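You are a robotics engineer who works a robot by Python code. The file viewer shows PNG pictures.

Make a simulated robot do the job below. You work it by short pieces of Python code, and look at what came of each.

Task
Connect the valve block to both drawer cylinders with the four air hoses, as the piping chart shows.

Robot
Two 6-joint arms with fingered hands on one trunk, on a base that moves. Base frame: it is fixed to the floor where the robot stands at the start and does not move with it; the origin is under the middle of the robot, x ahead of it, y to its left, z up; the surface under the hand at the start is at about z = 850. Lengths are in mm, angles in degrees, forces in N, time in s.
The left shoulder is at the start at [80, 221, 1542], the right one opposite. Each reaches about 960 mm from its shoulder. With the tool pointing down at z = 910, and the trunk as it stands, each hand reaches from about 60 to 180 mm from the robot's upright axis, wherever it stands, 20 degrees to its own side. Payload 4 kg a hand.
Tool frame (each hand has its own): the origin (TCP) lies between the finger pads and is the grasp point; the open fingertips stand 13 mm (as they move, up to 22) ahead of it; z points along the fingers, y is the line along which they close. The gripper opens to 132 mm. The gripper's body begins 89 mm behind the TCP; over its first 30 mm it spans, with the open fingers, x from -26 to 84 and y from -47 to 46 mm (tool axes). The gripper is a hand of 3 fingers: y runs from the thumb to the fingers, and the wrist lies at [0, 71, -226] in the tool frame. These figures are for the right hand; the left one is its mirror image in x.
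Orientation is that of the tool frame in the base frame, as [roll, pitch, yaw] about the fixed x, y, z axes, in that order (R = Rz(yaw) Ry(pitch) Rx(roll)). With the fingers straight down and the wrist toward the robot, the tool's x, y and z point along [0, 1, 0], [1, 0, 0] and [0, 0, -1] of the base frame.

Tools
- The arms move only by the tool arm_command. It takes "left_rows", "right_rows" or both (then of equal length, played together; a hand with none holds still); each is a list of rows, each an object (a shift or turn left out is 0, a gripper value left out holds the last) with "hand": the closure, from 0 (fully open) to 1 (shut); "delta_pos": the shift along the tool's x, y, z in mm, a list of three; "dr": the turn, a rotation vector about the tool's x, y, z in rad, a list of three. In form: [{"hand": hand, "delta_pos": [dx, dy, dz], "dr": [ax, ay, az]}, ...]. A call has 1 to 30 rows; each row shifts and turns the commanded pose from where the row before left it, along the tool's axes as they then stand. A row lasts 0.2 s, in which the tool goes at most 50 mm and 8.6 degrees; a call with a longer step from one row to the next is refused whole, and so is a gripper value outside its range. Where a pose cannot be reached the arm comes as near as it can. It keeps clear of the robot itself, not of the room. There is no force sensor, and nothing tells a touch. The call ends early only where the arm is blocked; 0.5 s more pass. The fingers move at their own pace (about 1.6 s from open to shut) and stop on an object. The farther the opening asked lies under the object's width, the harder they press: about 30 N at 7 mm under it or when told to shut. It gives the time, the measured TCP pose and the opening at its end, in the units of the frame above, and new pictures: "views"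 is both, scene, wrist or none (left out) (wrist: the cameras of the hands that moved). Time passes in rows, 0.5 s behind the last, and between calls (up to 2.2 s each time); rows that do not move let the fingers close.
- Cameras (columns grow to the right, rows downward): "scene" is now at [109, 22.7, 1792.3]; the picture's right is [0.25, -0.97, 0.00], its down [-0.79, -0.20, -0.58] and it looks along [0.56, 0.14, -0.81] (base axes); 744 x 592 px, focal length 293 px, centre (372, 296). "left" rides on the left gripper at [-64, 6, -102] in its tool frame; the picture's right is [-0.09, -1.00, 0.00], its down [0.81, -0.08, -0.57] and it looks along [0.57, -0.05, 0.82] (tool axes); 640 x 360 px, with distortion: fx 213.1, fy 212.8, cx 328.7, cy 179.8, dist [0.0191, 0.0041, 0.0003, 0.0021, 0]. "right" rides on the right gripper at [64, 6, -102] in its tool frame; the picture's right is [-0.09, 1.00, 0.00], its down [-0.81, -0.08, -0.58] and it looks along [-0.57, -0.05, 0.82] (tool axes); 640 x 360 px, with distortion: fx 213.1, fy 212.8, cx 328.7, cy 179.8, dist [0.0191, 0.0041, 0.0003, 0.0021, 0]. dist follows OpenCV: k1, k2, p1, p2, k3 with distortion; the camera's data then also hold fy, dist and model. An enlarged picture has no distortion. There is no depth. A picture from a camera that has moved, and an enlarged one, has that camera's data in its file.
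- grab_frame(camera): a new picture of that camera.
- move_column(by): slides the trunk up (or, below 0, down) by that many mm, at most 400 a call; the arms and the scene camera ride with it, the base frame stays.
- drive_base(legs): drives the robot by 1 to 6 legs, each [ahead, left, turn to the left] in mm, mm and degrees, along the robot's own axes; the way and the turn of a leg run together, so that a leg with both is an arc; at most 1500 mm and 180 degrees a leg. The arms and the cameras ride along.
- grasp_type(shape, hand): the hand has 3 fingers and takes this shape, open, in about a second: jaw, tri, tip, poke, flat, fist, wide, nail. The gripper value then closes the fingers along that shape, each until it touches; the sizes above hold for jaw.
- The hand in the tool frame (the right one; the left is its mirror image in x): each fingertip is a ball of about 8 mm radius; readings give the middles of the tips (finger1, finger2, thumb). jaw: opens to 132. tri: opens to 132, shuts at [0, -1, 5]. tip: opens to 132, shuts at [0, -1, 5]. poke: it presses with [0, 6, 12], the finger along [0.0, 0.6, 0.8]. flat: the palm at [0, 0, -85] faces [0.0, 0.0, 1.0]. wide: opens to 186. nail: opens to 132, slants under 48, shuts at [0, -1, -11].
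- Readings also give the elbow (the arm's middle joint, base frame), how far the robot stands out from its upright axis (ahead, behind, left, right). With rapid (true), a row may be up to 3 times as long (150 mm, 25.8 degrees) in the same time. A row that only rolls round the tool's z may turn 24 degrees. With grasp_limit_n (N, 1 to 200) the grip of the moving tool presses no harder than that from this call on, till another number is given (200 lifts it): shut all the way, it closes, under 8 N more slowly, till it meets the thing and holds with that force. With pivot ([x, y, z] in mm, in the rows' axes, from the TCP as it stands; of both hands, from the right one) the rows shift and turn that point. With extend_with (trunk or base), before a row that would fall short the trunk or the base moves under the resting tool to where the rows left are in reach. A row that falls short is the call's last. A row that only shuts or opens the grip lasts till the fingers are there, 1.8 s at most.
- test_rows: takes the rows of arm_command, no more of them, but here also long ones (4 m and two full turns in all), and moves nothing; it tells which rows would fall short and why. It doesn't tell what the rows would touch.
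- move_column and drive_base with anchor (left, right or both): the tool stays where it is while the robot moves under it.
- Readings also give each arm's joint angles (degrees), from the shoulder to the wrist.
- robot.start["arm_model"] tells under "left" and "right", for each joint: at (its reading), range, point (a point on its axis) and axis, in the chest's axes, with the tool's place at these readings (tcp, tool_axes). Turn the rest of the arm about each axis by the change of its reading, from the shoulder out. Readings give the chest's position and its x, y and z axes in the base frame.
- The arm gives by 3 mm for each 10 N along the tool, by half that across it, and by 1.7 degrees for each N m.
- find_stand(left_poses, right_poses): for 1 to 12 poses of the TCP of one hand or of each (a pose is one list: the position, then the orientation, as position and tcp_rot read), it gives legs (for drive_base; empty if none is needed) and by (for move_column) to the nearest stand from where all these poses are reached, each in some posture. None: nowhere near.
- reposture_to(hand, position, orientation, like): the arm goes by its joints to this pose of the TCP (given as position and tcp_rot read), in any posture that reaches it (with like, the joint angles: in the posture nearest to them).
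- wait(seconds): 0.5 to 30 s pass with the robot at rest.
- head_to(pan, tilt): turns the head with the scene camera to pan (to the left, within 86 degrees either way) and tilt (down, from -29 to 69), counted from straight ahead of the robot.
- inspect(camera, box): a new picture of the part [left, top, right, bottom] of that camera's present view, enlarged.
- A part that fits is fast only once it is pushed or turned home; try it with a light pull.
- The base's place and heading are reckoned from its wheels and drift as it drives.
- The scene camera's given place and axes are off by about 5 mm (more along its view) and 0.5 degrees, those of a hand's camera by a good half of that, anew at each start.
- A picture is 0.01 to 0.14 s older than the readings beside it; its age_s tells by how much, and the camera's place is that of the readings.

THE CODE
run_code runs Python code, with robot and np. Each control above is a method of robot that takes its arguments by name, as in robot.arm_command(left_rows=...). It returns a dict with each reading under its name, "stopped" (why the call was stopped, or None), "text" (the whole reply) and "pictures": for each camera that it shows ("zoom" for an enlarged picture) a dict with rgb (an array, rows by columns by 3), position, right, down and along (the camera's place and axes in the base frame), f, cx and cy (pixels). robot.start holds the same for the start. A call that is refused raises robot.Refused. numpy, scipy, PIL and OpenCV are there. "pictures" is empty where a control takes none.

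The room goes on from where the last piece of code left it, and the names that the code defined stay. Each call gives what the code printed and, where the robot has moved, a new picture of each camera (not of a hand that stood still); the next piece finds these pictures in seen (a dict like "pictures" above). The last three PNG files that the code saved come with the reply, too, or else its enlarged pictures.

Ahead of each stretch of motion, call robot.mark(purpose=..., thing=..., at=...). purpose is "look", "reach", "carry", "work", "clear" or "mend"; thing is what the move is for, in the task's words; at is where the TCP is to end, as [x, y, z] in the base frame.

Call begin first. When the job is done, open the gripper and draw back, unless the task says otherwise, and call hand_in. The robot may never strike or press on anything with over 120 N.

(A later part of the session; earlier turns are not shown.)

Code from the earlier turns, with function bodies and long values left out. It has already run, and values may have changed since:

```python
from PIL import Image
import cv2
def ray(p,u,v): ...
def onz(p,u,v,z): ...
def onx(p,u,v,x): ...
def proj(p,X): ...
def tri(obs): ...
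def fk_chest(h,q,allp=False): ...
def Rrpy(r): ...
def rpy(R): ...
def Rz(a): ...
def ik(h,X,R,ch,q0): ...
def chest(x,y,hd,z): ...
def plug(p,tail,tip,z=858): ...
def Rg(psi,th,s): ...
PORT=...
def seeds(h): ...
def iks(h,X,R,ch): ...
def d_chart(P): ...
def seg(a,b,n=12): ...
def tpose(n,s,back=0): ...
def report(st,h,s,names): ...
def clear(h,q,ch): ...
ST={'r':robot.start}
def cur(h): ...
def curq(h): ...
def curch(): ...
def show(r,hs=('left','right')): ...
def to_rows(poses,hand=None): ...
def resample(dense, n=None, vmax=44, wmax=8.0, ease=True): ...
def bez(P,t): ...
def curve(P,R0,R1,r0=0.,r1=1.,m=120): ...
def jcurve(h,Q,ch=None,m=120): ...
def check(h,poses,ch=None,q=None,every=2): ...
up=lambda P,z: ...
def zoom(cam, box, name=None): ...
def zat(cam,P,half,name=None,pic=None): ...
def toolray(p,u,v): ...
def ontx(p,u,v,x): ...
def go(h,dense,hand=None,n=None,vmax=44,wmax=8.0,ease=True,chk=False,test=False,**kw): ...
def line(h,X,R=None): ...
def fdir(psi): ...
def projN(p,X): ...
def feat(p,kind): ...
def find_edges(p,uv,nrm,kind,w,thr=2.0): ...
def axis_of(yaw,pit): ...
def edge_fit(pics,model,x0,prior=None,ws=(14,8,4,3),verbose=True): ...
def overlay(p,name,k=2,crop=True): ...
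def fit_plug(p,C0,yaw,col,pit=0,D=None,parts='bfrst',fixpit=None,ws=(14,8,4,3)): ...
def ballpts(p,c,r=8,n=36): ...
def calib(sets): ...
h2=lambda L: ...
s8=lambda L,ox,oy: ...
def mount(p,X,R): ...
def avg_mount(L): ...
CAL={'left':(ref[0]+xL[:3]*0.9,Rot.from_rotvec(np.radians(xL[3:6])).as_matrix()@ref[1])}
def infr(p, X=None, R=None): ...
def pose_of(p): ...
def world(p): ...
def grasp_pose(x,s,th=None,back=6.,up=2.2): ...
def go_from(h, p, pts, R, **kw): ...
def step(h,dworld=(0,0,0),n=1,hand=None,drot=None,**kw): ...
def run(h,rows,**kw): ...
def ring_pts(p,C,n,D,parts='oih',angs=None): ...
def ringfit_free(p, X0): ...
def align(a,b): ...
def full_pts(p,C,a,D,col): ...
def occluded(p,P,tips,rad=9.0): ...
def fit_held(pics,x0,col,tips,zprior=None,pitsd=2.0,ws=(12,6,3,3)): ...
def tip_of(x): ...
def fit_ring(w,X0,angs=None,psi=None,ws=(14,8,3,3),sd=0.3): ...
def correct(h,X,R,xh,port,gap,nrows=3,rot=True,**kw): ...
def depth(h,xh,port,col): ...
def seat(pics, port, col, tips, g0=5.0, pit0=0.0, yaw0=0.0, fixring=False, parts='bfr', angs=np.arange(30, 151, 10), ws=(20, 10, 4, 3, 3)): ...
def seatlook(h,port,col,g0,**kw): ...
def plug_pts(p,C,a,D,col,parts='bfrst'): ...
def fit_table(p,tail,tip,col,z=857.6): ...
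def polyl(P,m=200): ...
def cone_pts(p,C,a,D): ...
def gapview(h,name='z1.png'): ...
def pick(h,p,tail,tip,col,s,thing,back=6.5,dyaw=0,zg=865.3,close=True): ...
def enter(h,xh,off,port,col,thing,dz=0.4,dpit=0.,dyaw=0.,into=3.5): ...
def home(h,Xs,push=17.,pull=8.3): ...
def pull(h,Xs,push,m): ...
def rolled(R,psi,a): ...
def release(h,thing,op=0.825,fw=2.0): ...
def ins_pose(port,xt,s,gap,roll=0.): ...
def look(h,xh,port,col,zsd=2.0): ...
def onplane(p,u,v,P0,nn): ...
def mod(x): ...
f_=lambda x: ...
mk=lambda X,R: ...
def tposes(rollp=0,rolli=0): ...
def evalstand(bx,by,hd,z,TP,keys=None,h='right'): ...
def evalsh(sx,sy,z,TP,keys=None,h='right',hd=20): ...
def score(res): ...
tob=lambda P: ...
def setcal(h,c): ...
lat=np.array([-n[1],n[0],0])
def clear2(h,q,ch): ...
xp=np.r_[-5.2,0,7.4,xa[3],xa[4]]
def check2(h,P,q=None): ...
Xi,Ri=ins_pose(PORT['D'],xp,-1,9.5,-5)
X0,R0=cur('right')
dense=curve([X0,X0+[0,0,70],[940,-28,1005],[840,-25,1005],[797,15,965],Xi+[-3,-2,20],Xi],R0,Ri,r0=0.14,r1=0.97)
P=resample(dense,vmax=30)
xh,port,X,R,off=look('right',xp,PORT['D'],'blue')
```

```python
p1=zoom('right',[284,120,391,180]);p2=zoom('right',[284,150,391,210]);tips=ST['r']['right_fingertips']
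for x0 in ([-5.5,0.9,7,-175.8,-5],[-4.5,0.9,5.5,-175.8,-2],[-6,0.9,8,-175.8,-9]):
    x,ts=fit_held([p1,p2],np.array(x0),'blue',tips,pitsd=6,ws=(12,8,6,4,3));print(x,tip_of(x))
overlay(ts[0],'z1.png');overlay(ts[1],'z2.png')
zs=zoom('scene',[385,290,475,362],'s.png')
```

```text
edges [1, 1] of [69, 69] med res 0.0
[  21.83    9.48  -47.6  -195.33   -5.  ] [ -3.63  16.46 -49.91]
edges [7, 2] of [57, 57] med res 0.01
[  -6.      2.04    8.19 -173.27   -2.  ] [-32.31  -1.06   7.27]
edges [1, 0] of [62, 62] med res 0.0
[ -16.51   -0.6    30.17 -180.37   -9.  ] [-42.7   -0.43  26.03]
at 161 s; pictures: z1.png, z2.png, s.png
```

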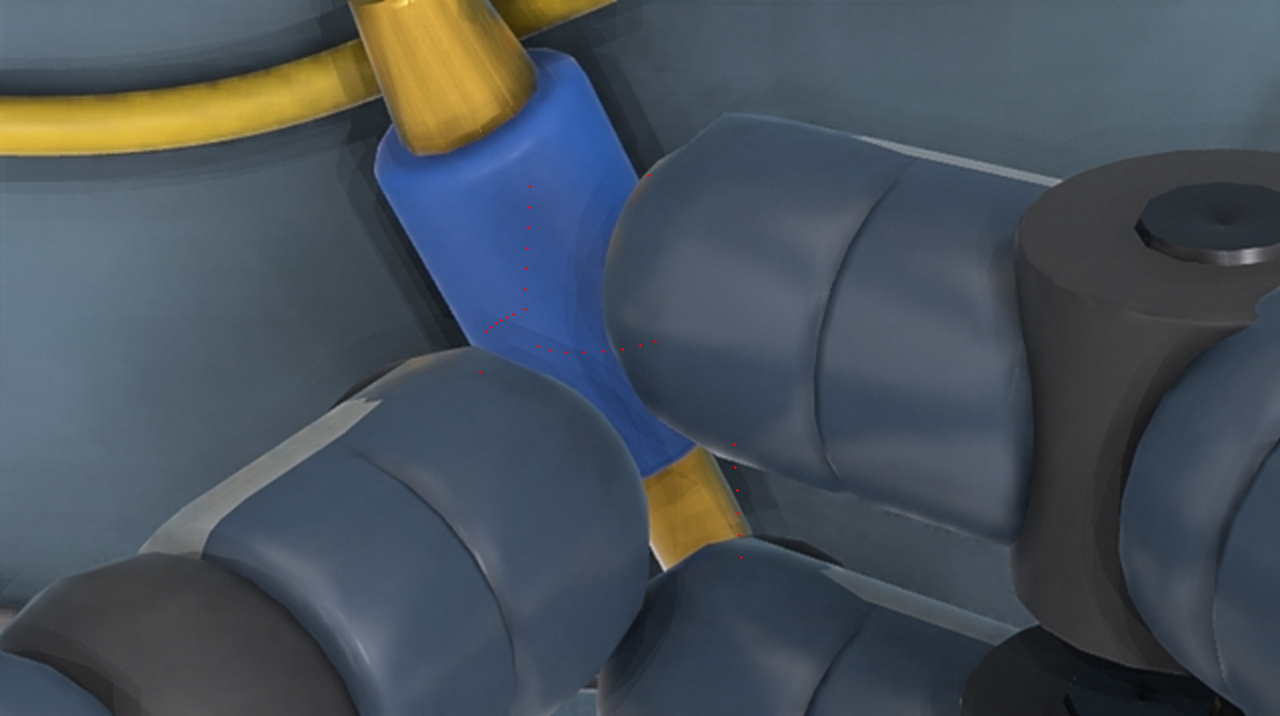

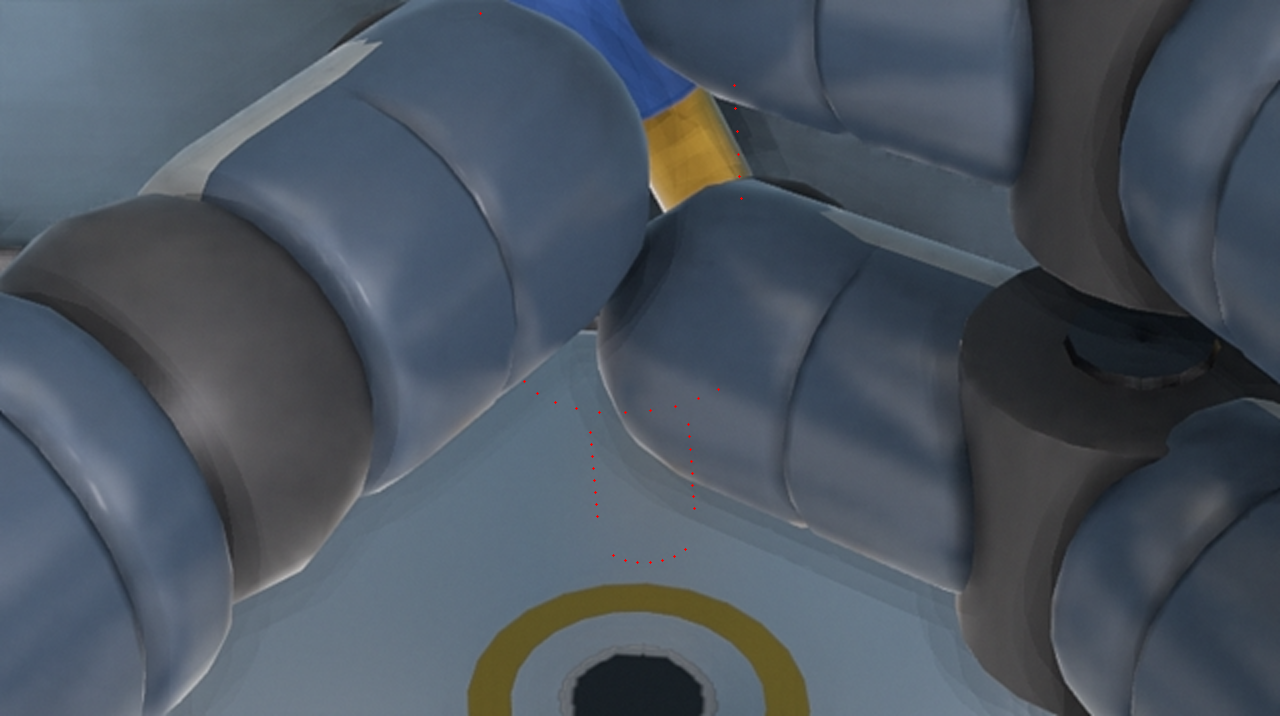

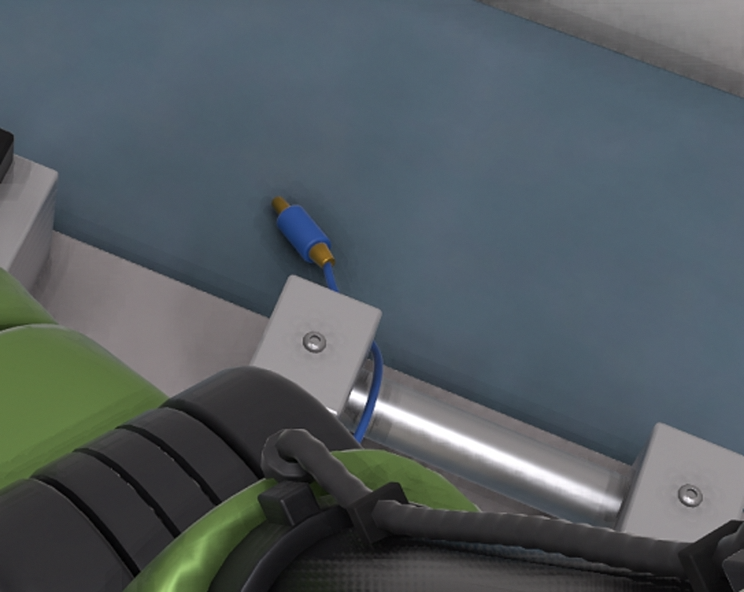

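```python
pr=robot.grab_frame(camera='right')['pictures']['right']
Image.fromarray(cv2.resize(pr['rgb'],None,fx=2,fy=2,interpolation=cv2.INTER_CUBIC)).save('l.png')
pd_=zoom('right',[272,100,379,160],'z1.png')
zs=zoom('scene',[320,270,480,397],'s.png')
```

```text
at 161 s; pictures: l.png, z1.png, s.png
```

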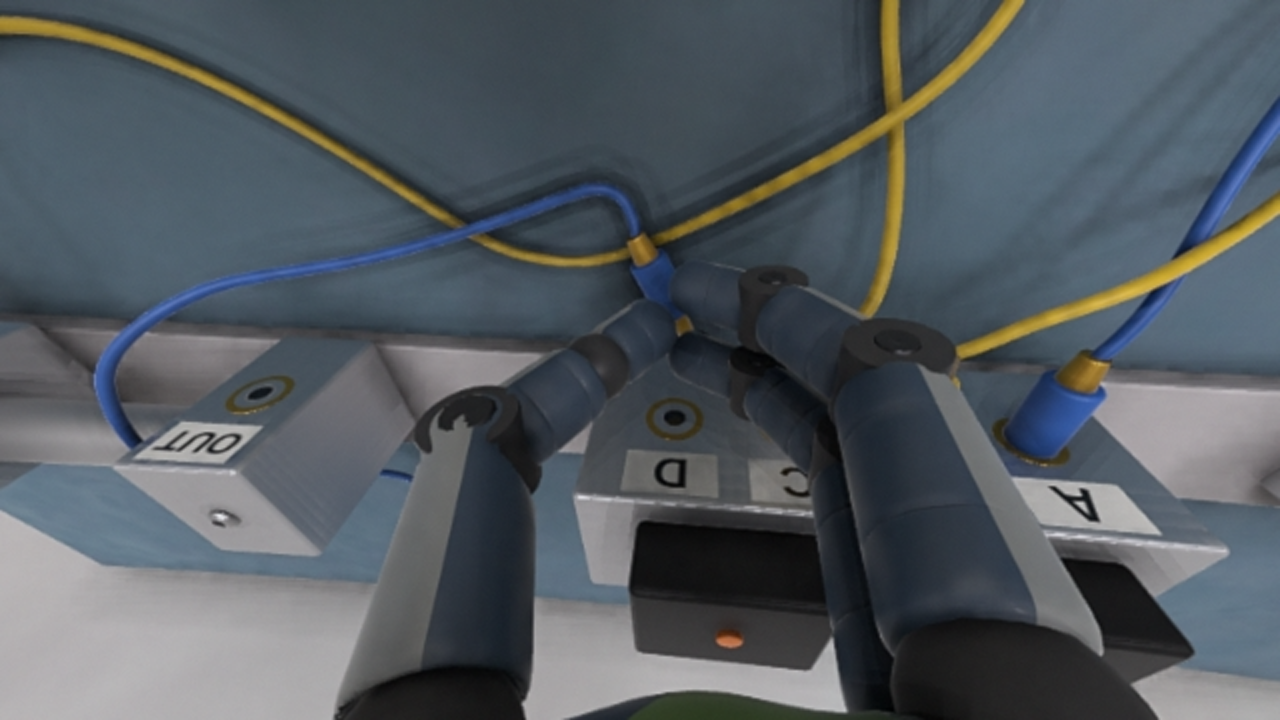

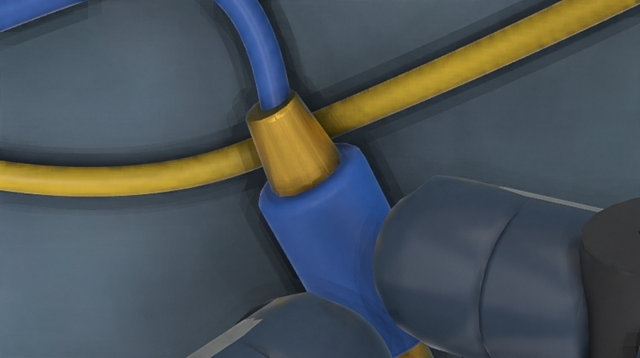

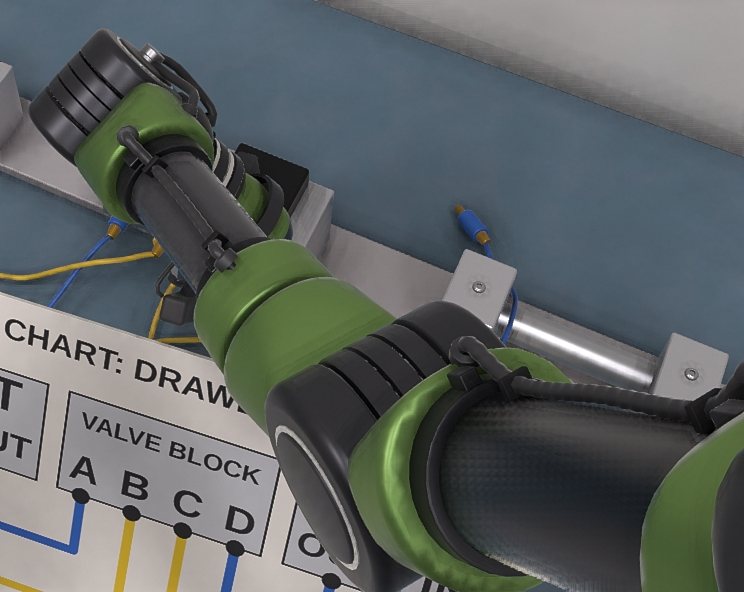

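```python
pe=zoom('right',[272,110,379,170]);X,R=pose_of(pe);we=world(pe);wd=world(pd_)
t_=onz(wd,273,110,860);s_=onz(world(p1),705/2,560/2,859);print(t_,s_,np.linalg.norm(s_-t_))
d=s_-t_;yaw=np.degrees(np.arctan2(d[1],d[0]));C0=t_+23*fdir(yaw);C0[2]=859
c=R.T@(C0-X);a=R.T@fdir(yaw);tipsS=[[12,8,5],[-12,8,5],[0,-9,4]]
x,ts=fit_held([pe],np.r_[c,np.degrees(np.arctan2(a[1],a[0])),np.degrees(np.arcsin(a[2]))],'blue',tipsS,pitsd=1.0,ws=(14,8,4,3))
a=R@axis_of(x[3],x[4]);B4n=np.r_[X+R@x[:3],np.degrees(np.arctan2(a[1],a[0])),np.degrees(np.arcsin(a[2]))];print(B4n);overlay(ts[0],'z1.png')
wr_=dict(pr);t,M=CAL['right'];Mw=R@M;wr_.update(position=X+R@t,right=Mw[:,0],down=Mw[:,1],along=Mw[:,2])
print('yellow on table',[onz(wr_,u/2,v/2,854).round().tolist() for u,v in [(450,218),(520,256),(570,262),(625,252),(700,222),(800,170),(900,115),(1000,25)]])
print('yellow from C',[onz(wr_,u/2,v/2,z).round().tolist() for u,v,z in [(868,312,895),(890,260,880),(896,180,865),(892,60,856)]])
print('blue',[onz(wr_,u/2,v/2,z).round().tolist() for u,v,z in [(636,230,860),(600,190,858),(470,230,860),(300,272,875),(150,320,900)]])
PORT['D']=port.copy()
pz=zoom('right',[80,168,187,228]);wz=world(pz);g=port-160*lat
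xr=fit_ring(wz,g,ws=(22,10,4,3));print(xr, np.degrees(np.arctan2(*(port[:2]-xr[:2])[::-1]))-90);overlay(wz,'z2.png')
print(plug(zs,(489,247),(457,205),859))
```

```text
[787.05  21.97 860.  ] [828.74  44.92 859.  ] 47.59122859075703
edges [62] of [68] med res 0.25
[807.05  32.92 858.7   29.36  -1.6 ]
yellow on table [[789.0, -50.0, 854.0], [802.0, -25.0, 854.0], [803.0, -5.0, 854.0], [796.0, 17.0, 854.0], [782.0, 45.0, 854.0], [761.0, 76.0, 854.0], [744.0, 101.0, 854.0], [722.0, 118.0, 854.0]]
yellow from C [[789.0, 97.0, 895.0], [779.0, 104.0, 880.0], [759.0, 103.0, 865.0], [730.0, 93.0, 856.0]]
blue [[784.0, 22.0, 860.0], [772.0, 9.0, 858.0], [790.0, -40.0, 860.0], [807.0, -101.0, 875.0], [816.0, -137.0, 900.0]]
edges [72] of [72] med res 0.45
[ 847.3  -117.04  899.97    3.46   -0.06] 3.7511387036012422
(array([973.57, -72.04, 859.  ]), np.float64(58.38094853411221), np.float64(46.67521675978962))
at 161 s; pictures: z1.png, z2.png
```

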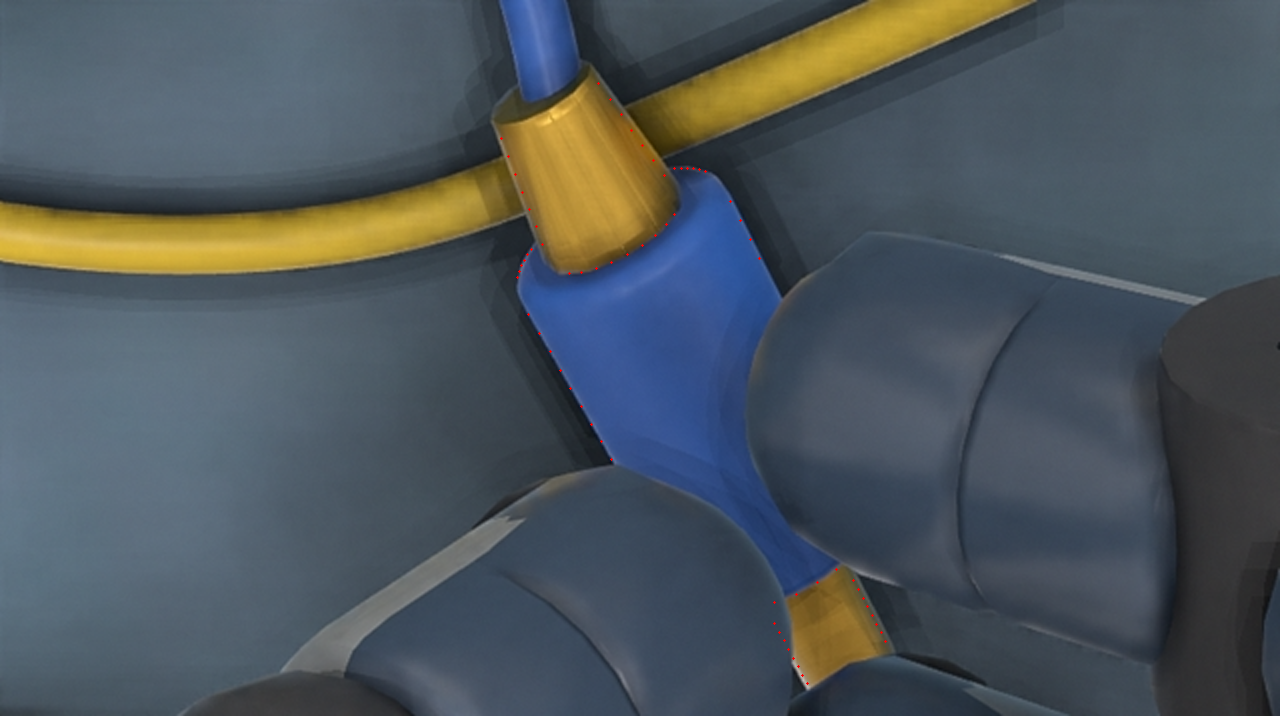

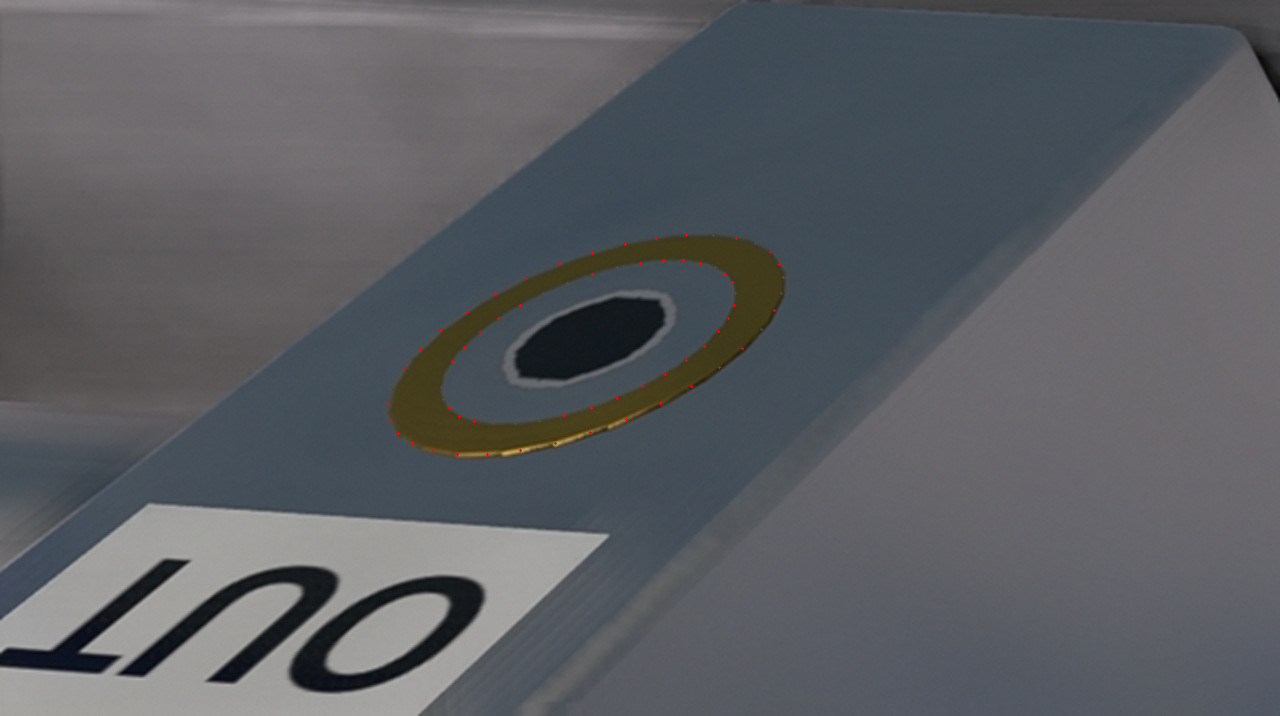

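```python
PORT['ROUT']=xr[:3].copy();PSI=3.6;n=fdir(PSI);lat=np.array([-n[1],n[0],0]);PORT['C']=PORT['D']+40*lat
tt=infr(pr)
for nm,uv,xx in [('k1 shut',(386,138.5),23),('k2 shut',(448.5,171.5),24),('k1 hover',(402,137),23),('k2 hover',(467,170),24),('thumb k2 shut',(233,205),12),('thumb k2 hover',(214,211),12),('k2 disc edges',(419,168),24),('',(478,180),24),('k1 edges',(370,138),23),('',(404,139),23)]:
    o,d=ray(tt,*uv);print(nm,(o+d*(xx-o[0])/d[0]).round(1))
```

```text
Traceback (most recent call last):
  File "code145", line 2, in <module>
    tt=infr(pr)
  File "code25", line 13, in infr
    t,M=CAL[p['cam']];q=dict(p);M=R@M
            ~^^^^^^^
KeyError: 'cam'
at 161 s; pictures: none, as the robot has not moved
```

```python
pr=dict(pr);pr['cam']='right';tt=infr(pr)
for nm,uv,xx in [('k1 shut',(386,138.5),21),('k2 shut',(448.5,171.5),22),('k1 hover',(402,137),21),('k2 hover',(467,170),22),('thumb k2 shut',(233,205),10),('thumb k2 hover',(214,211),10),('k2 disc edges',(419,168),22),('',(478,180),22),('k1 edges',(370,138),21),('',(404,139),21),('open k1',(497,137),21),('open k2',(527,183),22)]:
    o,d=ray(tt,*uv);print(nm,(o+d*(xx-o[0])/d[0]).round(1))
```

```text
k1 shut [ 21.   23.9 -12.2]
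k2 shut [ 22.   37.5 -43.9]
k1 hover [ 21.   31.3 -12. ]
k2 hover [ 22.   43.5 -43.7]
thumb k2 shut [ 10.  -42.6 -39.4]
thumb k2 hover [ 10.  -49.2 -42.3]
k2 disc edges [ 22.   29.  -40.4]
 [ 22.   43.7 -49.6]
k1 edges [ 21.   16.9 -10.2]
 [ 21.   31.5 -14.3]
open k1 [ 21.   68.1 -19.7]
open k2 [ 22.   55.7 -52.6]
at 161 s; pictures: none, as the robot has not moved
```

```python
def finger_pts(tipy):
    out=[]
    for x,sg,ex in ((12,1,0),(-12,1,0),(0,-1,3)):
        K=np.array([[x,sg*tipy,4.8],[x,sg*(tipy+15.3),-12.3],[x,sg*(37.5+0.72*(tipy-8)+ex),-44],[x,sg*36,-89]])
        for a,b,r0,r1 in ((0,1,8,9.5),(1,2,9.5,11),(2,3,11,13)):
            for f in np.linspace(0,1,8): out.append(np.r_[K[a]+(K[b]-K[a])*f,r0+(r1-r0)*f])
    return np.array(out)
def d_box(P,lo,hi):
    Q=np.c_[(P-PORT['D'])@n,(P-PORT['D'])@lat,P[:,2]];return np.linalg.norm(np.maximum(np.maximum(lo-Q,Q-hi),0),axis=1)
def d_seg(P,a,b):
    d=b-a;t=np.clip((P-a)@d/(d@d),0,1);return np.linalg.norm(P-a-t[:,None]*d,axis=1)
def fclear(X,R,tipy):
    F=finger_pts(tipy);P=X+F[:,:3]@R.T;r=F[:,3];C=PORT['C']
    c=dict(Cbody=(d_seg(P,C-5*n,C-21*n)-7.5-r).min(),Ccone=(d_seg(P,C-26*n,C-36*n)-4-r).min(),Chose=(d_seg(P,C-37*n,np.array([789,97,895.]))-2.3-r).min(),
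      valve=(d_box(P,np.array([0,-29,850]),np.array([58,150,935]))-r).min(),sol=(d_box(P,np.array([5,-8,930]),np.array([52,130,964]))-r).min(),
      plate=(d_box(P,np.array([-2,-450,850]),np.array([72,560,861]))-r).min(),rout=(d_box(P,np.array([0,-181,850]),np.array([55,-139,935]))-r).min())
    return {k:round(v) for k,v in c.items() if v<25}
bx,by,hd=ST['r']['robot x, y, heading']
for yaw in (29.4,36,42,48):
    for back in (0,6.5):
        Bq=B4n.copy();Bq[3]=yaw;Xg,Rgr=grasp_pose(Bq,-1,back=back);Xg[2]=861.5
        s=''
        for sh in (0,30,45,60):
            b=np.array([bx,by,0])-sh*fdir(hd);ch=chest(b[0],b[1],hd,1580);q,e=ik('right',Xg,Rgr,ch,[0,20,0,50,-20,-100,-50])
            s+=f" | {sh}: q4 {q[3]:.0f} q6 {q[5]:.0f} e{e:.0f} {clear('right',q,ch)[:2]} {clear2('right',q,ch)[0]}"
        print(yaw,back,fclear(Xg,Rgr,19),s)
```

```text
29.4 0 {'Cbody': 3, 'Ccone': -7, 'Chose': -6, 'valve': 10, 'plate': 9}  | 0: q4 49 q6 -88 e0 ('fore', -10) -11 | 30: q4 36 q6 -84 e0 ('fore', 2) 3 | 45: q4 25 q6 -80 e0 ('fore', 13) 17 | 60: q4 12 q6 -75 e5 ('fore', 25) 34
29.4 6.5 {'Cbody': 9, 'Ccone': -1, 'Chose': 0, 'valve': 17, 'plate': 14}  | 0: q4 51 q6 -89 e0 ('fore', -15) -15 | 30: q4 39 q6 -86 e0 ('fore', -3) -2 | 45: q4 30 q6 -82 e0 ('fore', 5) 8 | 60: q4 12 q6 -75 e2 ('fore', 22) 32
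36 0 {'Cbody': 8, 'Ccone': -2, 'Chose': -2, 'valve': 6, 'plate': 6}  | 0: q4 51 q6 -86 e0 ('fore', -16) -16 | 30: q4 40 q6 -82 e0 ('fore', -5) -4 | 45: q4 32 q6 -79 e0 ('fore', 2) 6 | 60: q4 12 q6 -72 e0 ('fore', 22) 31
36 6.5 {'Cbody': 14, 'Ccone': 4, 'Chose': 5, 'valve': 13, 'plate': 11}  | 0: q4 53 q6 -86 e0 ('fore', -20) -19 | 30: q4 43 q6 -83 e0 ('fore', -10) -8 | 45: q4 35 q6 -81 e0 ('fore', -3) 0 | 60: q4 24 q6 -77 e0 ('fore', 6) 14
42 0 {'Cbody': 12, 'Ccone': 2, 'Chose': 3, 'valve': 3, 'sol': 24, 'plate': 4}  | 0: q4 54 q6 -83 e0 ('fore', -20) -19 | 30: q4 43 q6 -80 e0 ('fore', -11) -9 | 45: q4 36 q6 -78 e0 ('fore', -4) -1 | 60: q4 26 q6 -74 e0 ('fore', 5) 12
42 6.5 {'Cbody': 18, 'Ccone': 9, 'Chose': 10, 'valve': 9, 'plate': 9}  | 0: q4 56 q6 -83 e0 ('fore', -24) -20 | 30: q4 46 q6 -81 e0 ('fore', -16) -11 | 45: q4 39 q6 -79 e0 ('fore', -10) -5 | 60: q4 31 q6 -76 e0 ('fore', -3) 5
48 0 {'Cbody': 17, 'Ccone': 7, 'Chose': 8, 'valve': -1, 'sol': 21, 'plate': 2}  | 0: q4 56 q6 -80 e0 ('fore', -25) -21 | 30: q4 46 q6 -77 e0 ('fore', -17) -12 | 45: q4 40 q6 -75 e0 ('fore', -11) -5 | 60: q4 32 q6 -73 e0 ('fore', -3) 4
48 6.5 {'Cbody': 23, 'Ccone': 13, 'Chose': 14, 'valve': 6, 'plate': 6}  | 0: q4 58 q6 -80 e0 ('fore', -28) -20 | 30: q4 49 q6 -78 e0 ('fore', -21) -13 | 45: q4 43 q6 -76 e0 ('fore', -16) -8 | 60: q4 36 q6 -74 e0 ('fore', -10) 0
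at 161 s; pictures: none, as the robot has not moved
```

```python
def gp(B,yaw,th,roll,back,zc):
    R=rolled(Rg(yaw,th,-1),yaw,roll);c=B[:3]-back*fdir(yaw);c[2]=zc
    return c-R@np.array([0,0,4.4]),R
for roll in (8,13):
  for th in (0,3):
    for yaw in (24,29.4):
      for back in (0,6.5):
        Xg,Rgr=gp(B4n,yaw,th,roll,back,858)
        s=''
        for sh in (0,30,45,60):
            b=np.array([bx,by,0])-sh*fdir(hd);ch=chest(b[0],b[1],hd,1580);q,e=ik('right',Xg,Rgr,ch,[0,20,0,50,-20,-100,-50])
            s+=f" | {sh}: q4 {q[3]:.0f} e{e:.0f} {clear('right',q,ch)[1]} {clear2('right',q,ch)[0]}"
        print(roll,th,yaw,back,fclear(Xg,Rgr,19),s)
```

```text
8 0 24 0 {'Cbody': -3, 'Ccone': -4, 'Chose': -1, 'valve': 12, 'sol': 19, 'plate': 8}  | 0: q4 51 e0 0 -3 | 30: q4 39 e0 14 13 | 45: q4 30 e0 26 26 | 60: q4 12 e2 47 49
8 0 24 6.5 {'Cbody': 3, 'Ccone': -2, 'Chose': 0, 'valve': 19, 'plate': 14}  | 0: q4 53 e0 -3 -5 | 30: q4 41 e0 9 9 | 45: q4 34 e0 18 18 | 60: q4 20 e0 35 36
8 0 29.4 0 {'Cbody': 0, 'Ccone': -4, 'Chose': -2, 'valve': 9, 'sol': 21, 'plate': 6}  | 0: q4 52 e0 -1 -4 | 30: q4 40 e0 11 11 | 45: q4 32 e0 21 22 | 60: q4 12 e0 45 48
8 0 29.4 6.5 {'Cbody': 6, 'Ccone': 0, 'Chose': 1, 'valve': 16, 'plate': 11}  | 0: q4 54 e0 -6 -6 | 30: q4 43 e0 5 6 | 45: q4 36 e0 14 14 | 60: q4 24 e0 27 28
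8 3 24 0 {'Cbody': -1, 'Ccone': -3, 'Chose': -1, 'valve': 13, 'sol': 24, 'plate': 9}  | 0: q4 54 e0 -7 -7 | 30: q4 43 e0 4 4 | 45: q4 36 e0 12 12 | 60: q4 26 e0 25 26
8 3 24 6.5 {'Cbody': 5, 'Ccone': -1, 'Chose': 1, 'valve': 19, 'plate': 15}  | 0: q4 56 e0 -10 -11 | 30: q4 46 e0 0 -1 | 45: q4 39 e0 6 6 | 60: q4 30 e0 16 17
8 3 29.4 0 {'Cbody': 2, 'Ccone': -3, 'Chose': -1, 'valve': 10, 'plate': 6}  | 0: q4 55 e0 -9 -9 | 30: q4 45 e0 1 1 | 45: q4 38 e0 8 9 | 60: q4 29 e0 19 20
8 3 29.4 6.5 {'Cbody': 8, 'Ccone': 2, 'Chose': 3, 'valve': 16, 'plate': 12}  | 0: q4 57 e0 -13 -13 | 30: q4 47 e0 -3 -4 | 45: q4 41 e0 2 3 | 60: q4 33 e0 11 12
13 0 24 0 {'Cbody': -1, 'Ccone': 0, 'Chose': 3, 'valve': 12, 'sol': 16, 'plate': 7}  | 0: q4 55 e0 -2 -6 | 30: q4 44 e0 9 7 | 45: q4 37 e0 18 17 | 60: q4 27 e0 31 31
13 0 24 6.5 {'Cbody': 5, 'Ccone': 2, 'Chose': 4, 'valve': 19, 'sol': 22, 'plate': 13}  | 0: q4 57 e0 -6 -8 | 30: q4 47 e0 4 4 | 45: q4 40 e0 12 12 | 60: q4 32 e0 22 22
13 0 29.4 0 {'Cbody': 1, 'Ccone': 0, 'Chose': 2, 'valve': 9, 'sol': 18, 'plate': 4}  | 0: q4 55 e0 -3 -7 | 30: q4 45 e0 8 6 | 45: q4 38 e0 16 16 | 60: q4 29 e0 28 29
13 0 29.4 6.5 {'Cbody': 7, 'Ccone': 3, 'Chose': 5, 'valve': 16, 'sol': 23, 'plate': 9}  | 0: q4 57 e0 -7 -8 | 30: q4 47 e0 3 3 | 45: q4 41 e0 10 11 | 60: q4 33 e0 20 20
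13 3 24 0 {'Cbody': 1, 'Ccone': 1, 'Chose': 3, 'valve': 13, 'sol': 21, 'plate': 8}  | 0: q4 58 e0 -9 -9 | 30: q4 48 e0 0 0 | 45: q4 42 e0 7 7 | 60: q4 35 e0 16 16
13 3 24 6.5 {'Cbody': 7, 'Ccone': 3, 'Chose': 5, 'valve': 19, 'plate': 13}  | 0: q4 59 e0 -12 -13 | 30: q4 50 e0 -4 -4 | 45: q4 45 e0 2 2 | 60: q4 38 e0 9 10
13 3 29.4 0 {'Cbody': 3, 'Ccone': 1, 'Chose': 3, 'valve': 10, 'sol': 22, 'plate': 5}  | 0: q4 58 e0 -10 -10 | 30: q4 49 e0 0 -1 | 45: q4 43 e0 5 6 | 60: q4 36 e0 14 14
13 3 29.4 6.5 {'Cbody': 9, 'Ccone': 5, 'Chose': 6, 'valve': 16, 'plate': 10}  | 0: q4 60 e0 -13 -14 | 30: q4 51 e0 -5 -5 | 45: q4 46 e0 0 0 | 60: q4 39 e0 7 8
at 161 s; pictures: none, as the robot has not moved
```

```python
B3=np.array([969,-76,859,58.4,0])
def ev(Xg,Rgr,ch,q0=[0,20,0,50,-20,-100,-50]):
    q,e=ik('right',Xg,Rgr,ch,q0);return f"q4 {q[3]:.0f} q6 {q[5]:.0f} e{e:.0f} c {clear('right',q,ch)[1]},{clear2('right',q,ch)[0]}"
YW,THp,RL=35,3,7
for back in (-1,6.5): print(back,fclear(*gp(B4n,YW,THp,RL,back,858),18.7))
xq=np.array([-6.3,0,5,185,3.])
for dxy in [(-35,-55),(-38,-60),(-41,-64),(-25,-65),(-20,-72),(-50,-50)]:
    ch=chest(bx+dxy[0],by+dxy[1],hd,1580)
    leg=Rz(-hd)@np.array([514-bx-dxy[0],-450-by-dxy[1],0]);dl=np.linalg.norm(np.maximum(np.abs(leg[:2])-130,0))-115
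    print(dxy,'leg',round(dl),'| land',ev(*gp(B4n,YW,THp,RL,-1,858),ch),'| grip',ev(*gp(B4n,YW,THp,RL,6.5,857),ch))
    for roll in (8,14,20): print('     D roll',roll,ev(*ins_pose(PORT['D'],xq,-1,9,roll),ch),'|',ev(*ins_pose(PORT['D'],xq,-1,-20,roll),ch))
    for roll in (40,50): print('     ROUT roll',roll,ev(*ins_pose(PORT['ROUT'],xq,-1,12,roll),ch,[40,-10,0,85,10,-70,-85]),'|',ev(*ins_pose(PORT['ROUT'],xq,-1,-20,roll),ch,[40,-10,0,85,10,-70,-85]))
    print('     b3',ev(*gp(B3,58.4,4,0,6.5,857),ch,[20,25,0,43,-41,-44,-90]))
```

```text
-1 {'Cbody': 4, 'Ccone': -2, 'Chose': -1, 'valve': 6, 'plate': 4}
6.5 {'Cbody': 12, 'Ccone': 4, 'Chose': 5, 'valve': 13, 'plate': 9}
(-35, -55) leg 56 | land q4 25 q6 -73 e0 c 21,23 | grip q4 30 q6 -75 e0 c 11,14
     D roll 8 q4 42 q6 -95 e0 c 31,32 | q4 31 q6 -90 e0 c 55,53
     D roll 14 q4 51 q6 -93 e0 c 21,22 | q4 43 q6 -89 e0 c 38,35
     D roll 20 q4 57 q6 -90 e0 c 13,14 | q4 50 q6 -87 e0 c 26,24
     ROUT roll 40 q4 85 q6 -77 e0 c 4,15 | q4 80 q6 -77 e0 c 14,24
     ROUT roll 50 q4 82 q6 -71 e0 c 29,37 | q4 77 q6 -71 e0 c 35,46
     b3 q4 12 q6 -46 e2 c 79,72
(-38, -60) leg 56 | land q4 15 q6 -69 e0 c 32,37 | grip q4 25 q6 -74 e0 c 16,20
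     D roll 8 q4 39 q6 -94 e0 c 34,36 | q4 26 q6 -87 e0 c 62,62
     D roll 14 q4 49 q6 -92 e0 c 23,24 | q4 40 q6 -88 e0 c 42,39
     D roll 20 q4 55 q6 -89 e0 c 14,16 | q4 48 q6 -86 e0 c 29,27
     ROUT roll 40 q4 84 q6 -77 e0 c 5,16 | q4 79 q6 -76 e0 c 15,25
     ROUT roll 50 q4 82 q6 -71 e0 c 30,38 | q4 76 q6 -70 e0 c 36,47
     b3 q4 12 q6 -46 e5 c 78,71
(-41, -64) leg 56 | land q4 12 q6 -68 e3 c 34,41 | grip q4 18 q6 -71 e0 c 23,29
     D roll 8 q4 36 q6 -92 e0 c 37,39 | q4 19 q6 -84 e0 c 70,72
     D roll 14 q4 47 q6 -91 e0 c 25,26 | q4 37 q6 -87 e0 c 45,44
     D roll 20 q4 54 q6 -89 e0 c 16,17 | q4 46 q6 -85 e0 c 32,30
     ROUT roll 40 q4 83 q6 -77 e0 c 6,16 | q4 78 q6 -76 e0 c 16,26
     ROUT roll 50 q4 81 q6 -71 e0 c 31,38 | q4 76 q6 -70 e0 c 37,48
     b3 q4 12 q6 -45 e8 c 76,70
(-25, -65) leg 42 | land q4 22 q6 -73 e0 c 26,28 | grip q4 28 q6 -75 e0 c 15,17
     D roll 8 q4 40 q6 -95 e0 c 34,35 | q4 29 q6 -89 e0 c 58,57
     D roll 14 q4 50 q6 -93 e0 c 23,23 | q4 42 q6 -89 e0 c 40,37
     D roll 20 q4 57 q6 -90 e0 c 14,15 | q4 50 q6 -87 e0 c 28,25
     ROUT roll 40 q4 86 q6 -77 e0 c 7,18 | q4 81 q6 -77 e0 c 18,28
     ROUT roll 50 q4 83 q6 -71 e0 c 32,39 | q4 78 q6 -71 e0 c 39,49
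     b3 q4 12 q6 -47 e0 c 81,74
(-20, -72) leg 34 | land q4 16 q6 -71 e0 c 34,38 | grip q4 25 q6 -75 e0 c 18,21
     D roll 8 q4 39 q6 -94 e0 c 36,37 | q4 27 q6 -88 e0 c 63,62
     D roll 14 q4 49 q6 -93 e0 c 24,25 | q4 41 q6 -89 e0 c 42,39
     D roll 20 q4 56 q6 -90 e0 c 15,16 | q4 49 q6 -87 e0 c 29,26
     ROUT roll 40 q4 86 q6 -77 e0 c 9,20 | q4 81 q6 -77 e0 c 20,30
     ROUT roll 50 q4 84 q6 -70 e0 c 34,40 | q4 79 q6 -70 e0 c 41,52
     b3 q4 12 q6 -48 e1 c 81,75
(-50, -50) leg 71 | land q4 18 q6 -70 e0 c 27,31 | grip q4 26 q6 -73 e0 c 14,18
     D roll 8 q4 39 q6 -93 e0 c 32,34 | q4 26 q6 -87 e0 c 59,60
     D roll 14 q4 49 q6 -92 e0 c 22,23 | q4 40 q6 -88 e0 c 40,39
     D roll 20 q4 55 q6 -89 e0 c 14,15 | q4 48 q6 -86 e0 c 28,28
     ROUT roll 40 q4 83 q6 -77 e0 c 2,13 | q4 77 q6 -76 e0 c 11,22
     ROUT roll 50 q4 80 q6 -71 e0 c 27,36 | q4 75 q6 -71 e0 c 33,43
     b3 q4 12 q6 -44 e7 c 75,69
at 161 s; pictures: none, as the robot has not moved
```

```python
Xl,Rl=gp(B4n,YW,THp,RL,-1,858);Xh=Xl+[0,0,68];X0,R0=cur('right');print(Xl,Xh)
dense=curve([X0,Xh],R0,Rl)
P=resample(dense,vmax=30);ch=curch();q=curq('right')
for X_,R_ in P:
    q,e=ik('right',X_,R_,ch,q);print(X_.round(),q.round(),round(e,1),clear('right',q,ch)[:2],clear2('right',q,ch)[0],fclear(X_,R_,19))
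for f in (0.33,0.66,1):
    c2=chest(bx-32*f,by-62*f,hd,1580);print(ev(Xh,Rl,c2))
print(Rz(-hd)@[-32,-62,0])
```

```text
[807.99  32.92 862.36] [807.99  32.92 930.36]
[794.  40. 910.] [  -2.   25.    0.   49.  -30. -108.  -39.] 0.0 ('fore', 21) 18 {'Cbody': 5, 'Ccone': 4, 'Chose': 6, 'valve': 24}
[795.  39. 911.] [  -2.   24.    0.   52.  -31. -108.  -41.] 0.0 ('fore', 19) 16 {'Cbody': 6, 'Ccone': 6, 'Chose': 8, 'valve': 24}
[798.  38. 915.] [  -1.   21.    0.   57.  -32. -106.  -47.] 0.0 ('fore', 16) 14 {'Cbody': 9, 'Ccone': 10, 'Chose': 12, 'valve': 23}
[801.  36. 920.] [  -0.   18.    0.   63.  -33. -103.  -54.] 0.0 ('fore', 14) 12 {'Cbody': 13, 'Ccone': 15, 'Chose': 17, 'valve': 18}
[804.  35. 925.] [   1.   15.    0.   68.  -33. -100.  -62.] 0.0 ('fore', 14) 12 {'Cbody': 18, 'Ccone': 20, 'Chose': 22, 'valve': 12}
[807.  33. 929.] [  2.  14.   0.  72. -32. -97. -67.] 0.0 ('fore', 14) 13 {'Cbody': 21, 'Ccone': 24, 'valve': 8, 'sol': 23}
[808.  33. 930.] [  3.  13.   0.  73. -32. -95. -69.] 0.0 ('fore', 14) 13 {'Cbody': 23, 'valve': 6, 'sol': 22}
q4 67 q6 -94 e0 c 19,19
q4 61 q6 -92 e0 c 26,26
q4 53 q6 -90 e0 c 34,34
[-69.47  -6.45   0.  ]
at 161 s; pictures: none, as the robot has not moved
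```

```python
Xh=gp(B4n,YW,THp,RL,3,858)[0]+[0,0,78]
robot.mark(purpose='mend',thing='blue hose, plug for D (slipped from the fingers)',at=Xl.tolist())
dense=curve([X0,X0+[2,-1,16],Xh],R0,Rl,r0=0.1)
m_=len(resample(dense,vmax=30))-1
r=go('right',dense,hand=[0.825]*m_,vmax=30)
r=robot.drive_base(legs=[[-69.5,-6.5,0]],anchor='right');show(r)
print(clear('right',curq('right'),curch()),clear2('right',curq('right'),curch()))
```

```text
t 163.1 stopped None base [276.8, -261.9, 57.4] chest [279.9, -257.8, 1579.7]
  right [804.3, 29.0, 940.1] [173.2, 3.2, -145.4] w 23.1 q [2.9, 11.3, 0.0, 77.4, -32.3, -96.9, -70.8] tips [[11.2, 18.8, 4.8], [-12.0, 21.1, 5.5], [-0.6, -20.8, 3.9]]
t 165.2 stopped None base [246.5, -321.4, 57.5] chest [248.1, -318.9, 1579.5]
  left [325.9, 218.3, 1189.5] [-179.8, -3.8, 38.0] w 131.5 q [-8.7, 9.8, 0.0, 122.0, -42.5, -112.4, -122.9] tips [[-11.8, 74.1, 4.6], [12.5, 74.1, 5.0], [0.4, -74.9, 3.6]]
  right [807.8, 28.9, 940.1] [173.2, 3.1, -145.5] w 23.1 q [1.8, 23.7, 0.0, 59.4, -31.9, -92.9, -66.9] tips [[11.2, 18.8, 4.8], [-12.0, 21.1, 5.5], [-0.6, -20.8, 3.9]]
('fore', 33, array([ 582., -224., 1251.])) (33, np.float64(65.0))
at 165 s; pictures: scene, right, left
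```

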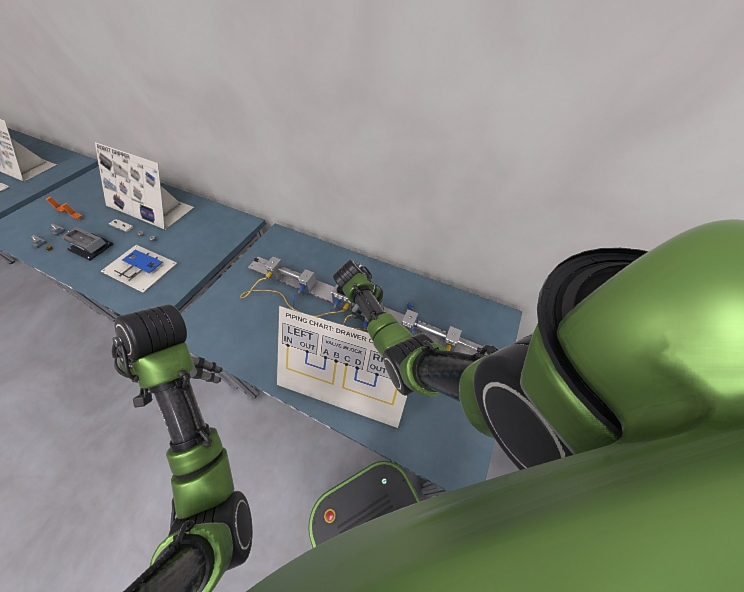

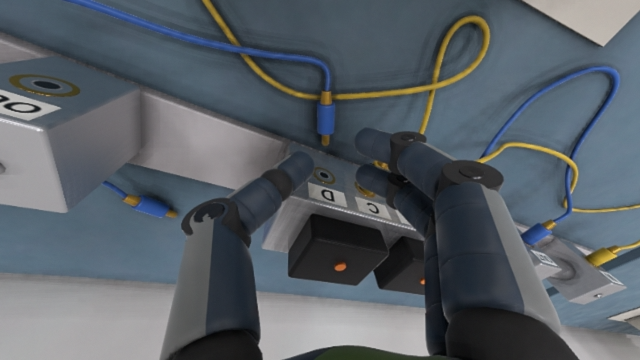

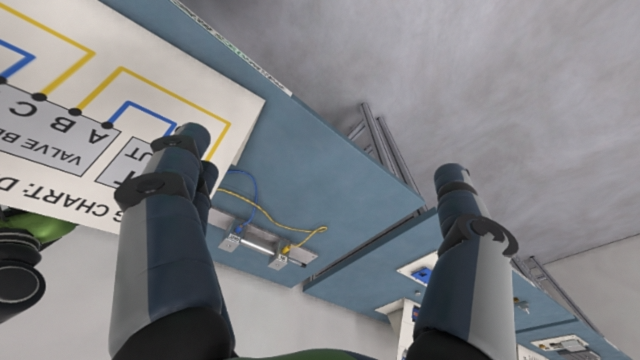

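```python
ph=zoom('right',[273,88,380,148]);w=world(ph)
xb=fit_plug(w,B4n[:3],B4n[3],'blue',pit=-1.6,fixpit=0.5,ws=(30,14,8,4,3));print(xb);overlay(w,'z1.png')
pD=zoom('right',[273,148,380,208]);wD=world(pD)
xr=fit_ring(wD,PORT['D']+np.r_[xb[:2]-B4n[:2],0],ws=(22,10,4,3));print(xr);overlay(wD,'z2.png')
print(pose_of(ph)[0],cur('right')[0])
```

```text
edges [68] of [79] med res 0.2
[806.82  32.58 861.49  28.99  -3.01]
edges [66] of [72] med res 0.28
[837.74  43.01 901.86   3.61  -0.19]
[807.14  29.25 939.84] [807.8  28.9 940.1]
at 165 s; pictures: z1.png, z2.png
```

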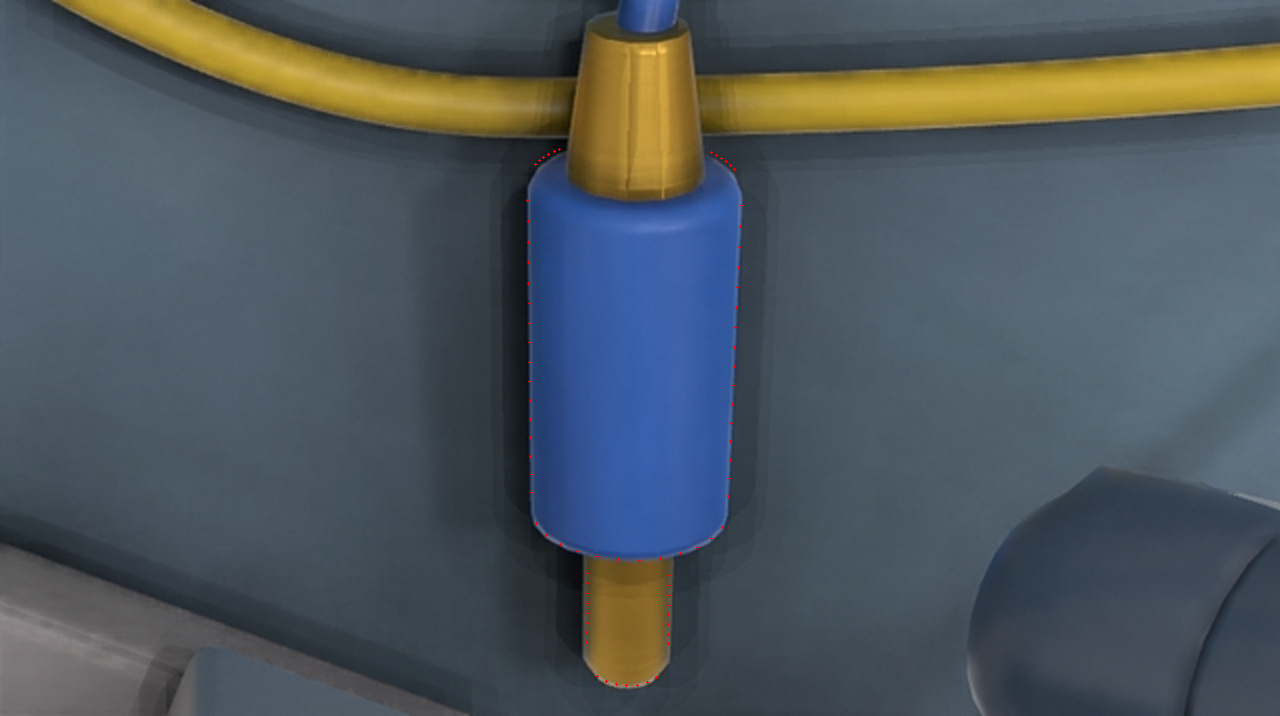

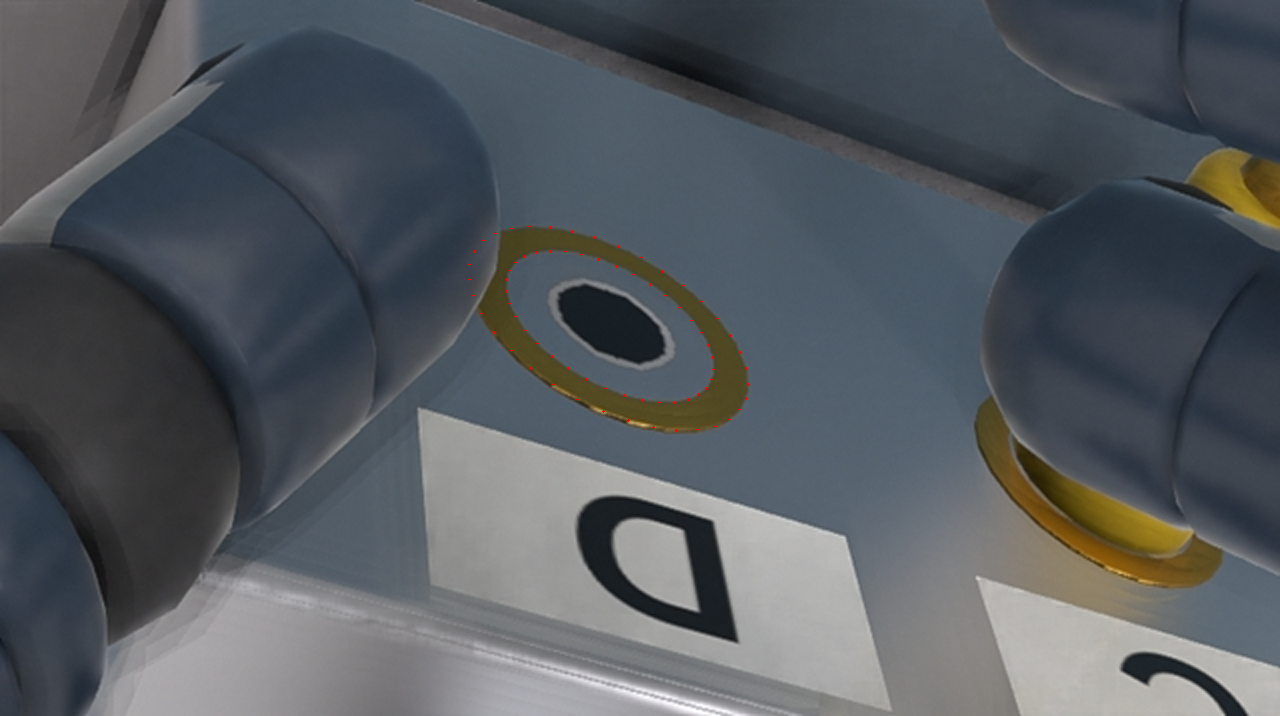

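```python
xb=fit_table(ph,(320,15),(314,340),'blue',z=859.3);print(xb)
PORT['D']=xr[:3].copy();PORT['C']=PORT['D']+40*lat;PORT['ROUT']=PORT['D']-160*lat
U=fdir(xb[3]);V=fdir(xb[3]+90)
print('hose u,v',[np.round([(onz(w,*a,853.8)-xb[:3])@U,(onz(w,*a,853.8)-xb[:3])@V],1).tolist() for a in [(100,21),(200,48),(270,52),(370,51),(450,48),(550,44),(630,40)]])
def gpv(u,v,z,yaw,th=3,roll=4.5):
    R=rolled(Rg(yaw,th,-1),yaw,roll);c=xb[:3]+u*U+v*V;c[2]=z
    return c-R@np.array([0,0,4.4]),R
ch=curch();YW=xb[3]+1
for u,v,z in [(-3,0,890),(0,-2,875),(1.5,-3.5,870),(1.5,-6,864),(1.5,-8,860),(-2,-8,859.5),(-6.5,-7,859),(-6.5,-6,857)]:
    X_,R_=gpv(u,v,z,YW);print((u,v,z),X_.round(1),fclear(X_,R_,19),ev(X_,R_,ch))
x_,r_=fk_chest('right',curq('right'));print('fk err',ch[1]@x_+ch[0]-cur('right')[0])
```

```text
edges [74] of [79] med res 0.49
[807.67  33.31 859.3   28.75   0.  ]
hose u,v [[-21.0, -29.5], [-17.2, -16.0], [-16.5, -6.1], [-16.4, 8.2], [-16.6, 19.9], [-16.9, 34.7], [-17.3, 46.7]]
(-3, 0, 890) [805.   31.5 894.4] {'Cbody': 7, 'Ccone': 3, 'Chose': 5, 'valve': 13} q4 38 q6 -86 e0 c 24,26
(0, -2, 875) [808.6  31.1 879.4] {'Cbody': 3, 'Ccone': 0, 'Chose': 1, 'valve': 10, 'plate': 15} q4 29 q6 -81 e0 c 27,29
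(1.5, -3.5, 870) [810.6  30.6 874.4] {'Cbody': 1, 'Ccone': -1, 'Chose': 1, 'valve': 8, 'plate': 11} q4 24 q6 -79 e0 c 30,32
(1.5, -6, 864) [811.8  28.4 868.4] {'Cbody': 2, 'Ccone': 0, 'Chose': 1, 'valve': 8, 'sol': 25, 'plate': 7} q4 18 q6 -76 e0 c 34,37
(1.5, -8, 860) [812.8  26.6 864.4] {'Cbody': 2, 'Ccone': 0, 'Chose': 2, 'valve': 9, 'sol': 24, 'plate': 4} q4 12 q6 -73 e1 c 38,43
(-2, -8, 859.5) [809.7  24.9 863.9] {'Cbody': 5, 'Ccone': 2, 'Chose': 3, 'valve': 12, 'plate': 7} q4 18 q6 -75 e0 c 30,33
(-6.5, -7, 859) [805.3  23.6 863.4] {'Cbody': 9, 'Ccone': 4, 'Chose': 5, 'valve': 16, 'plate': 11} q4 23 q6 -77 e0 c 22,25
(-6.5, -6, 857) [804.8  24.5 861.4] {'Cbody': 9, 'Ccone': 3, 'Chose': 4, 'valve': 16, 'plate': 10} q4 19 q6 -76 e0 c 24,28
fk err [-1.67 -4.65  0.2 ]
at 165 s; pictures: none, as the robot has not moved
```

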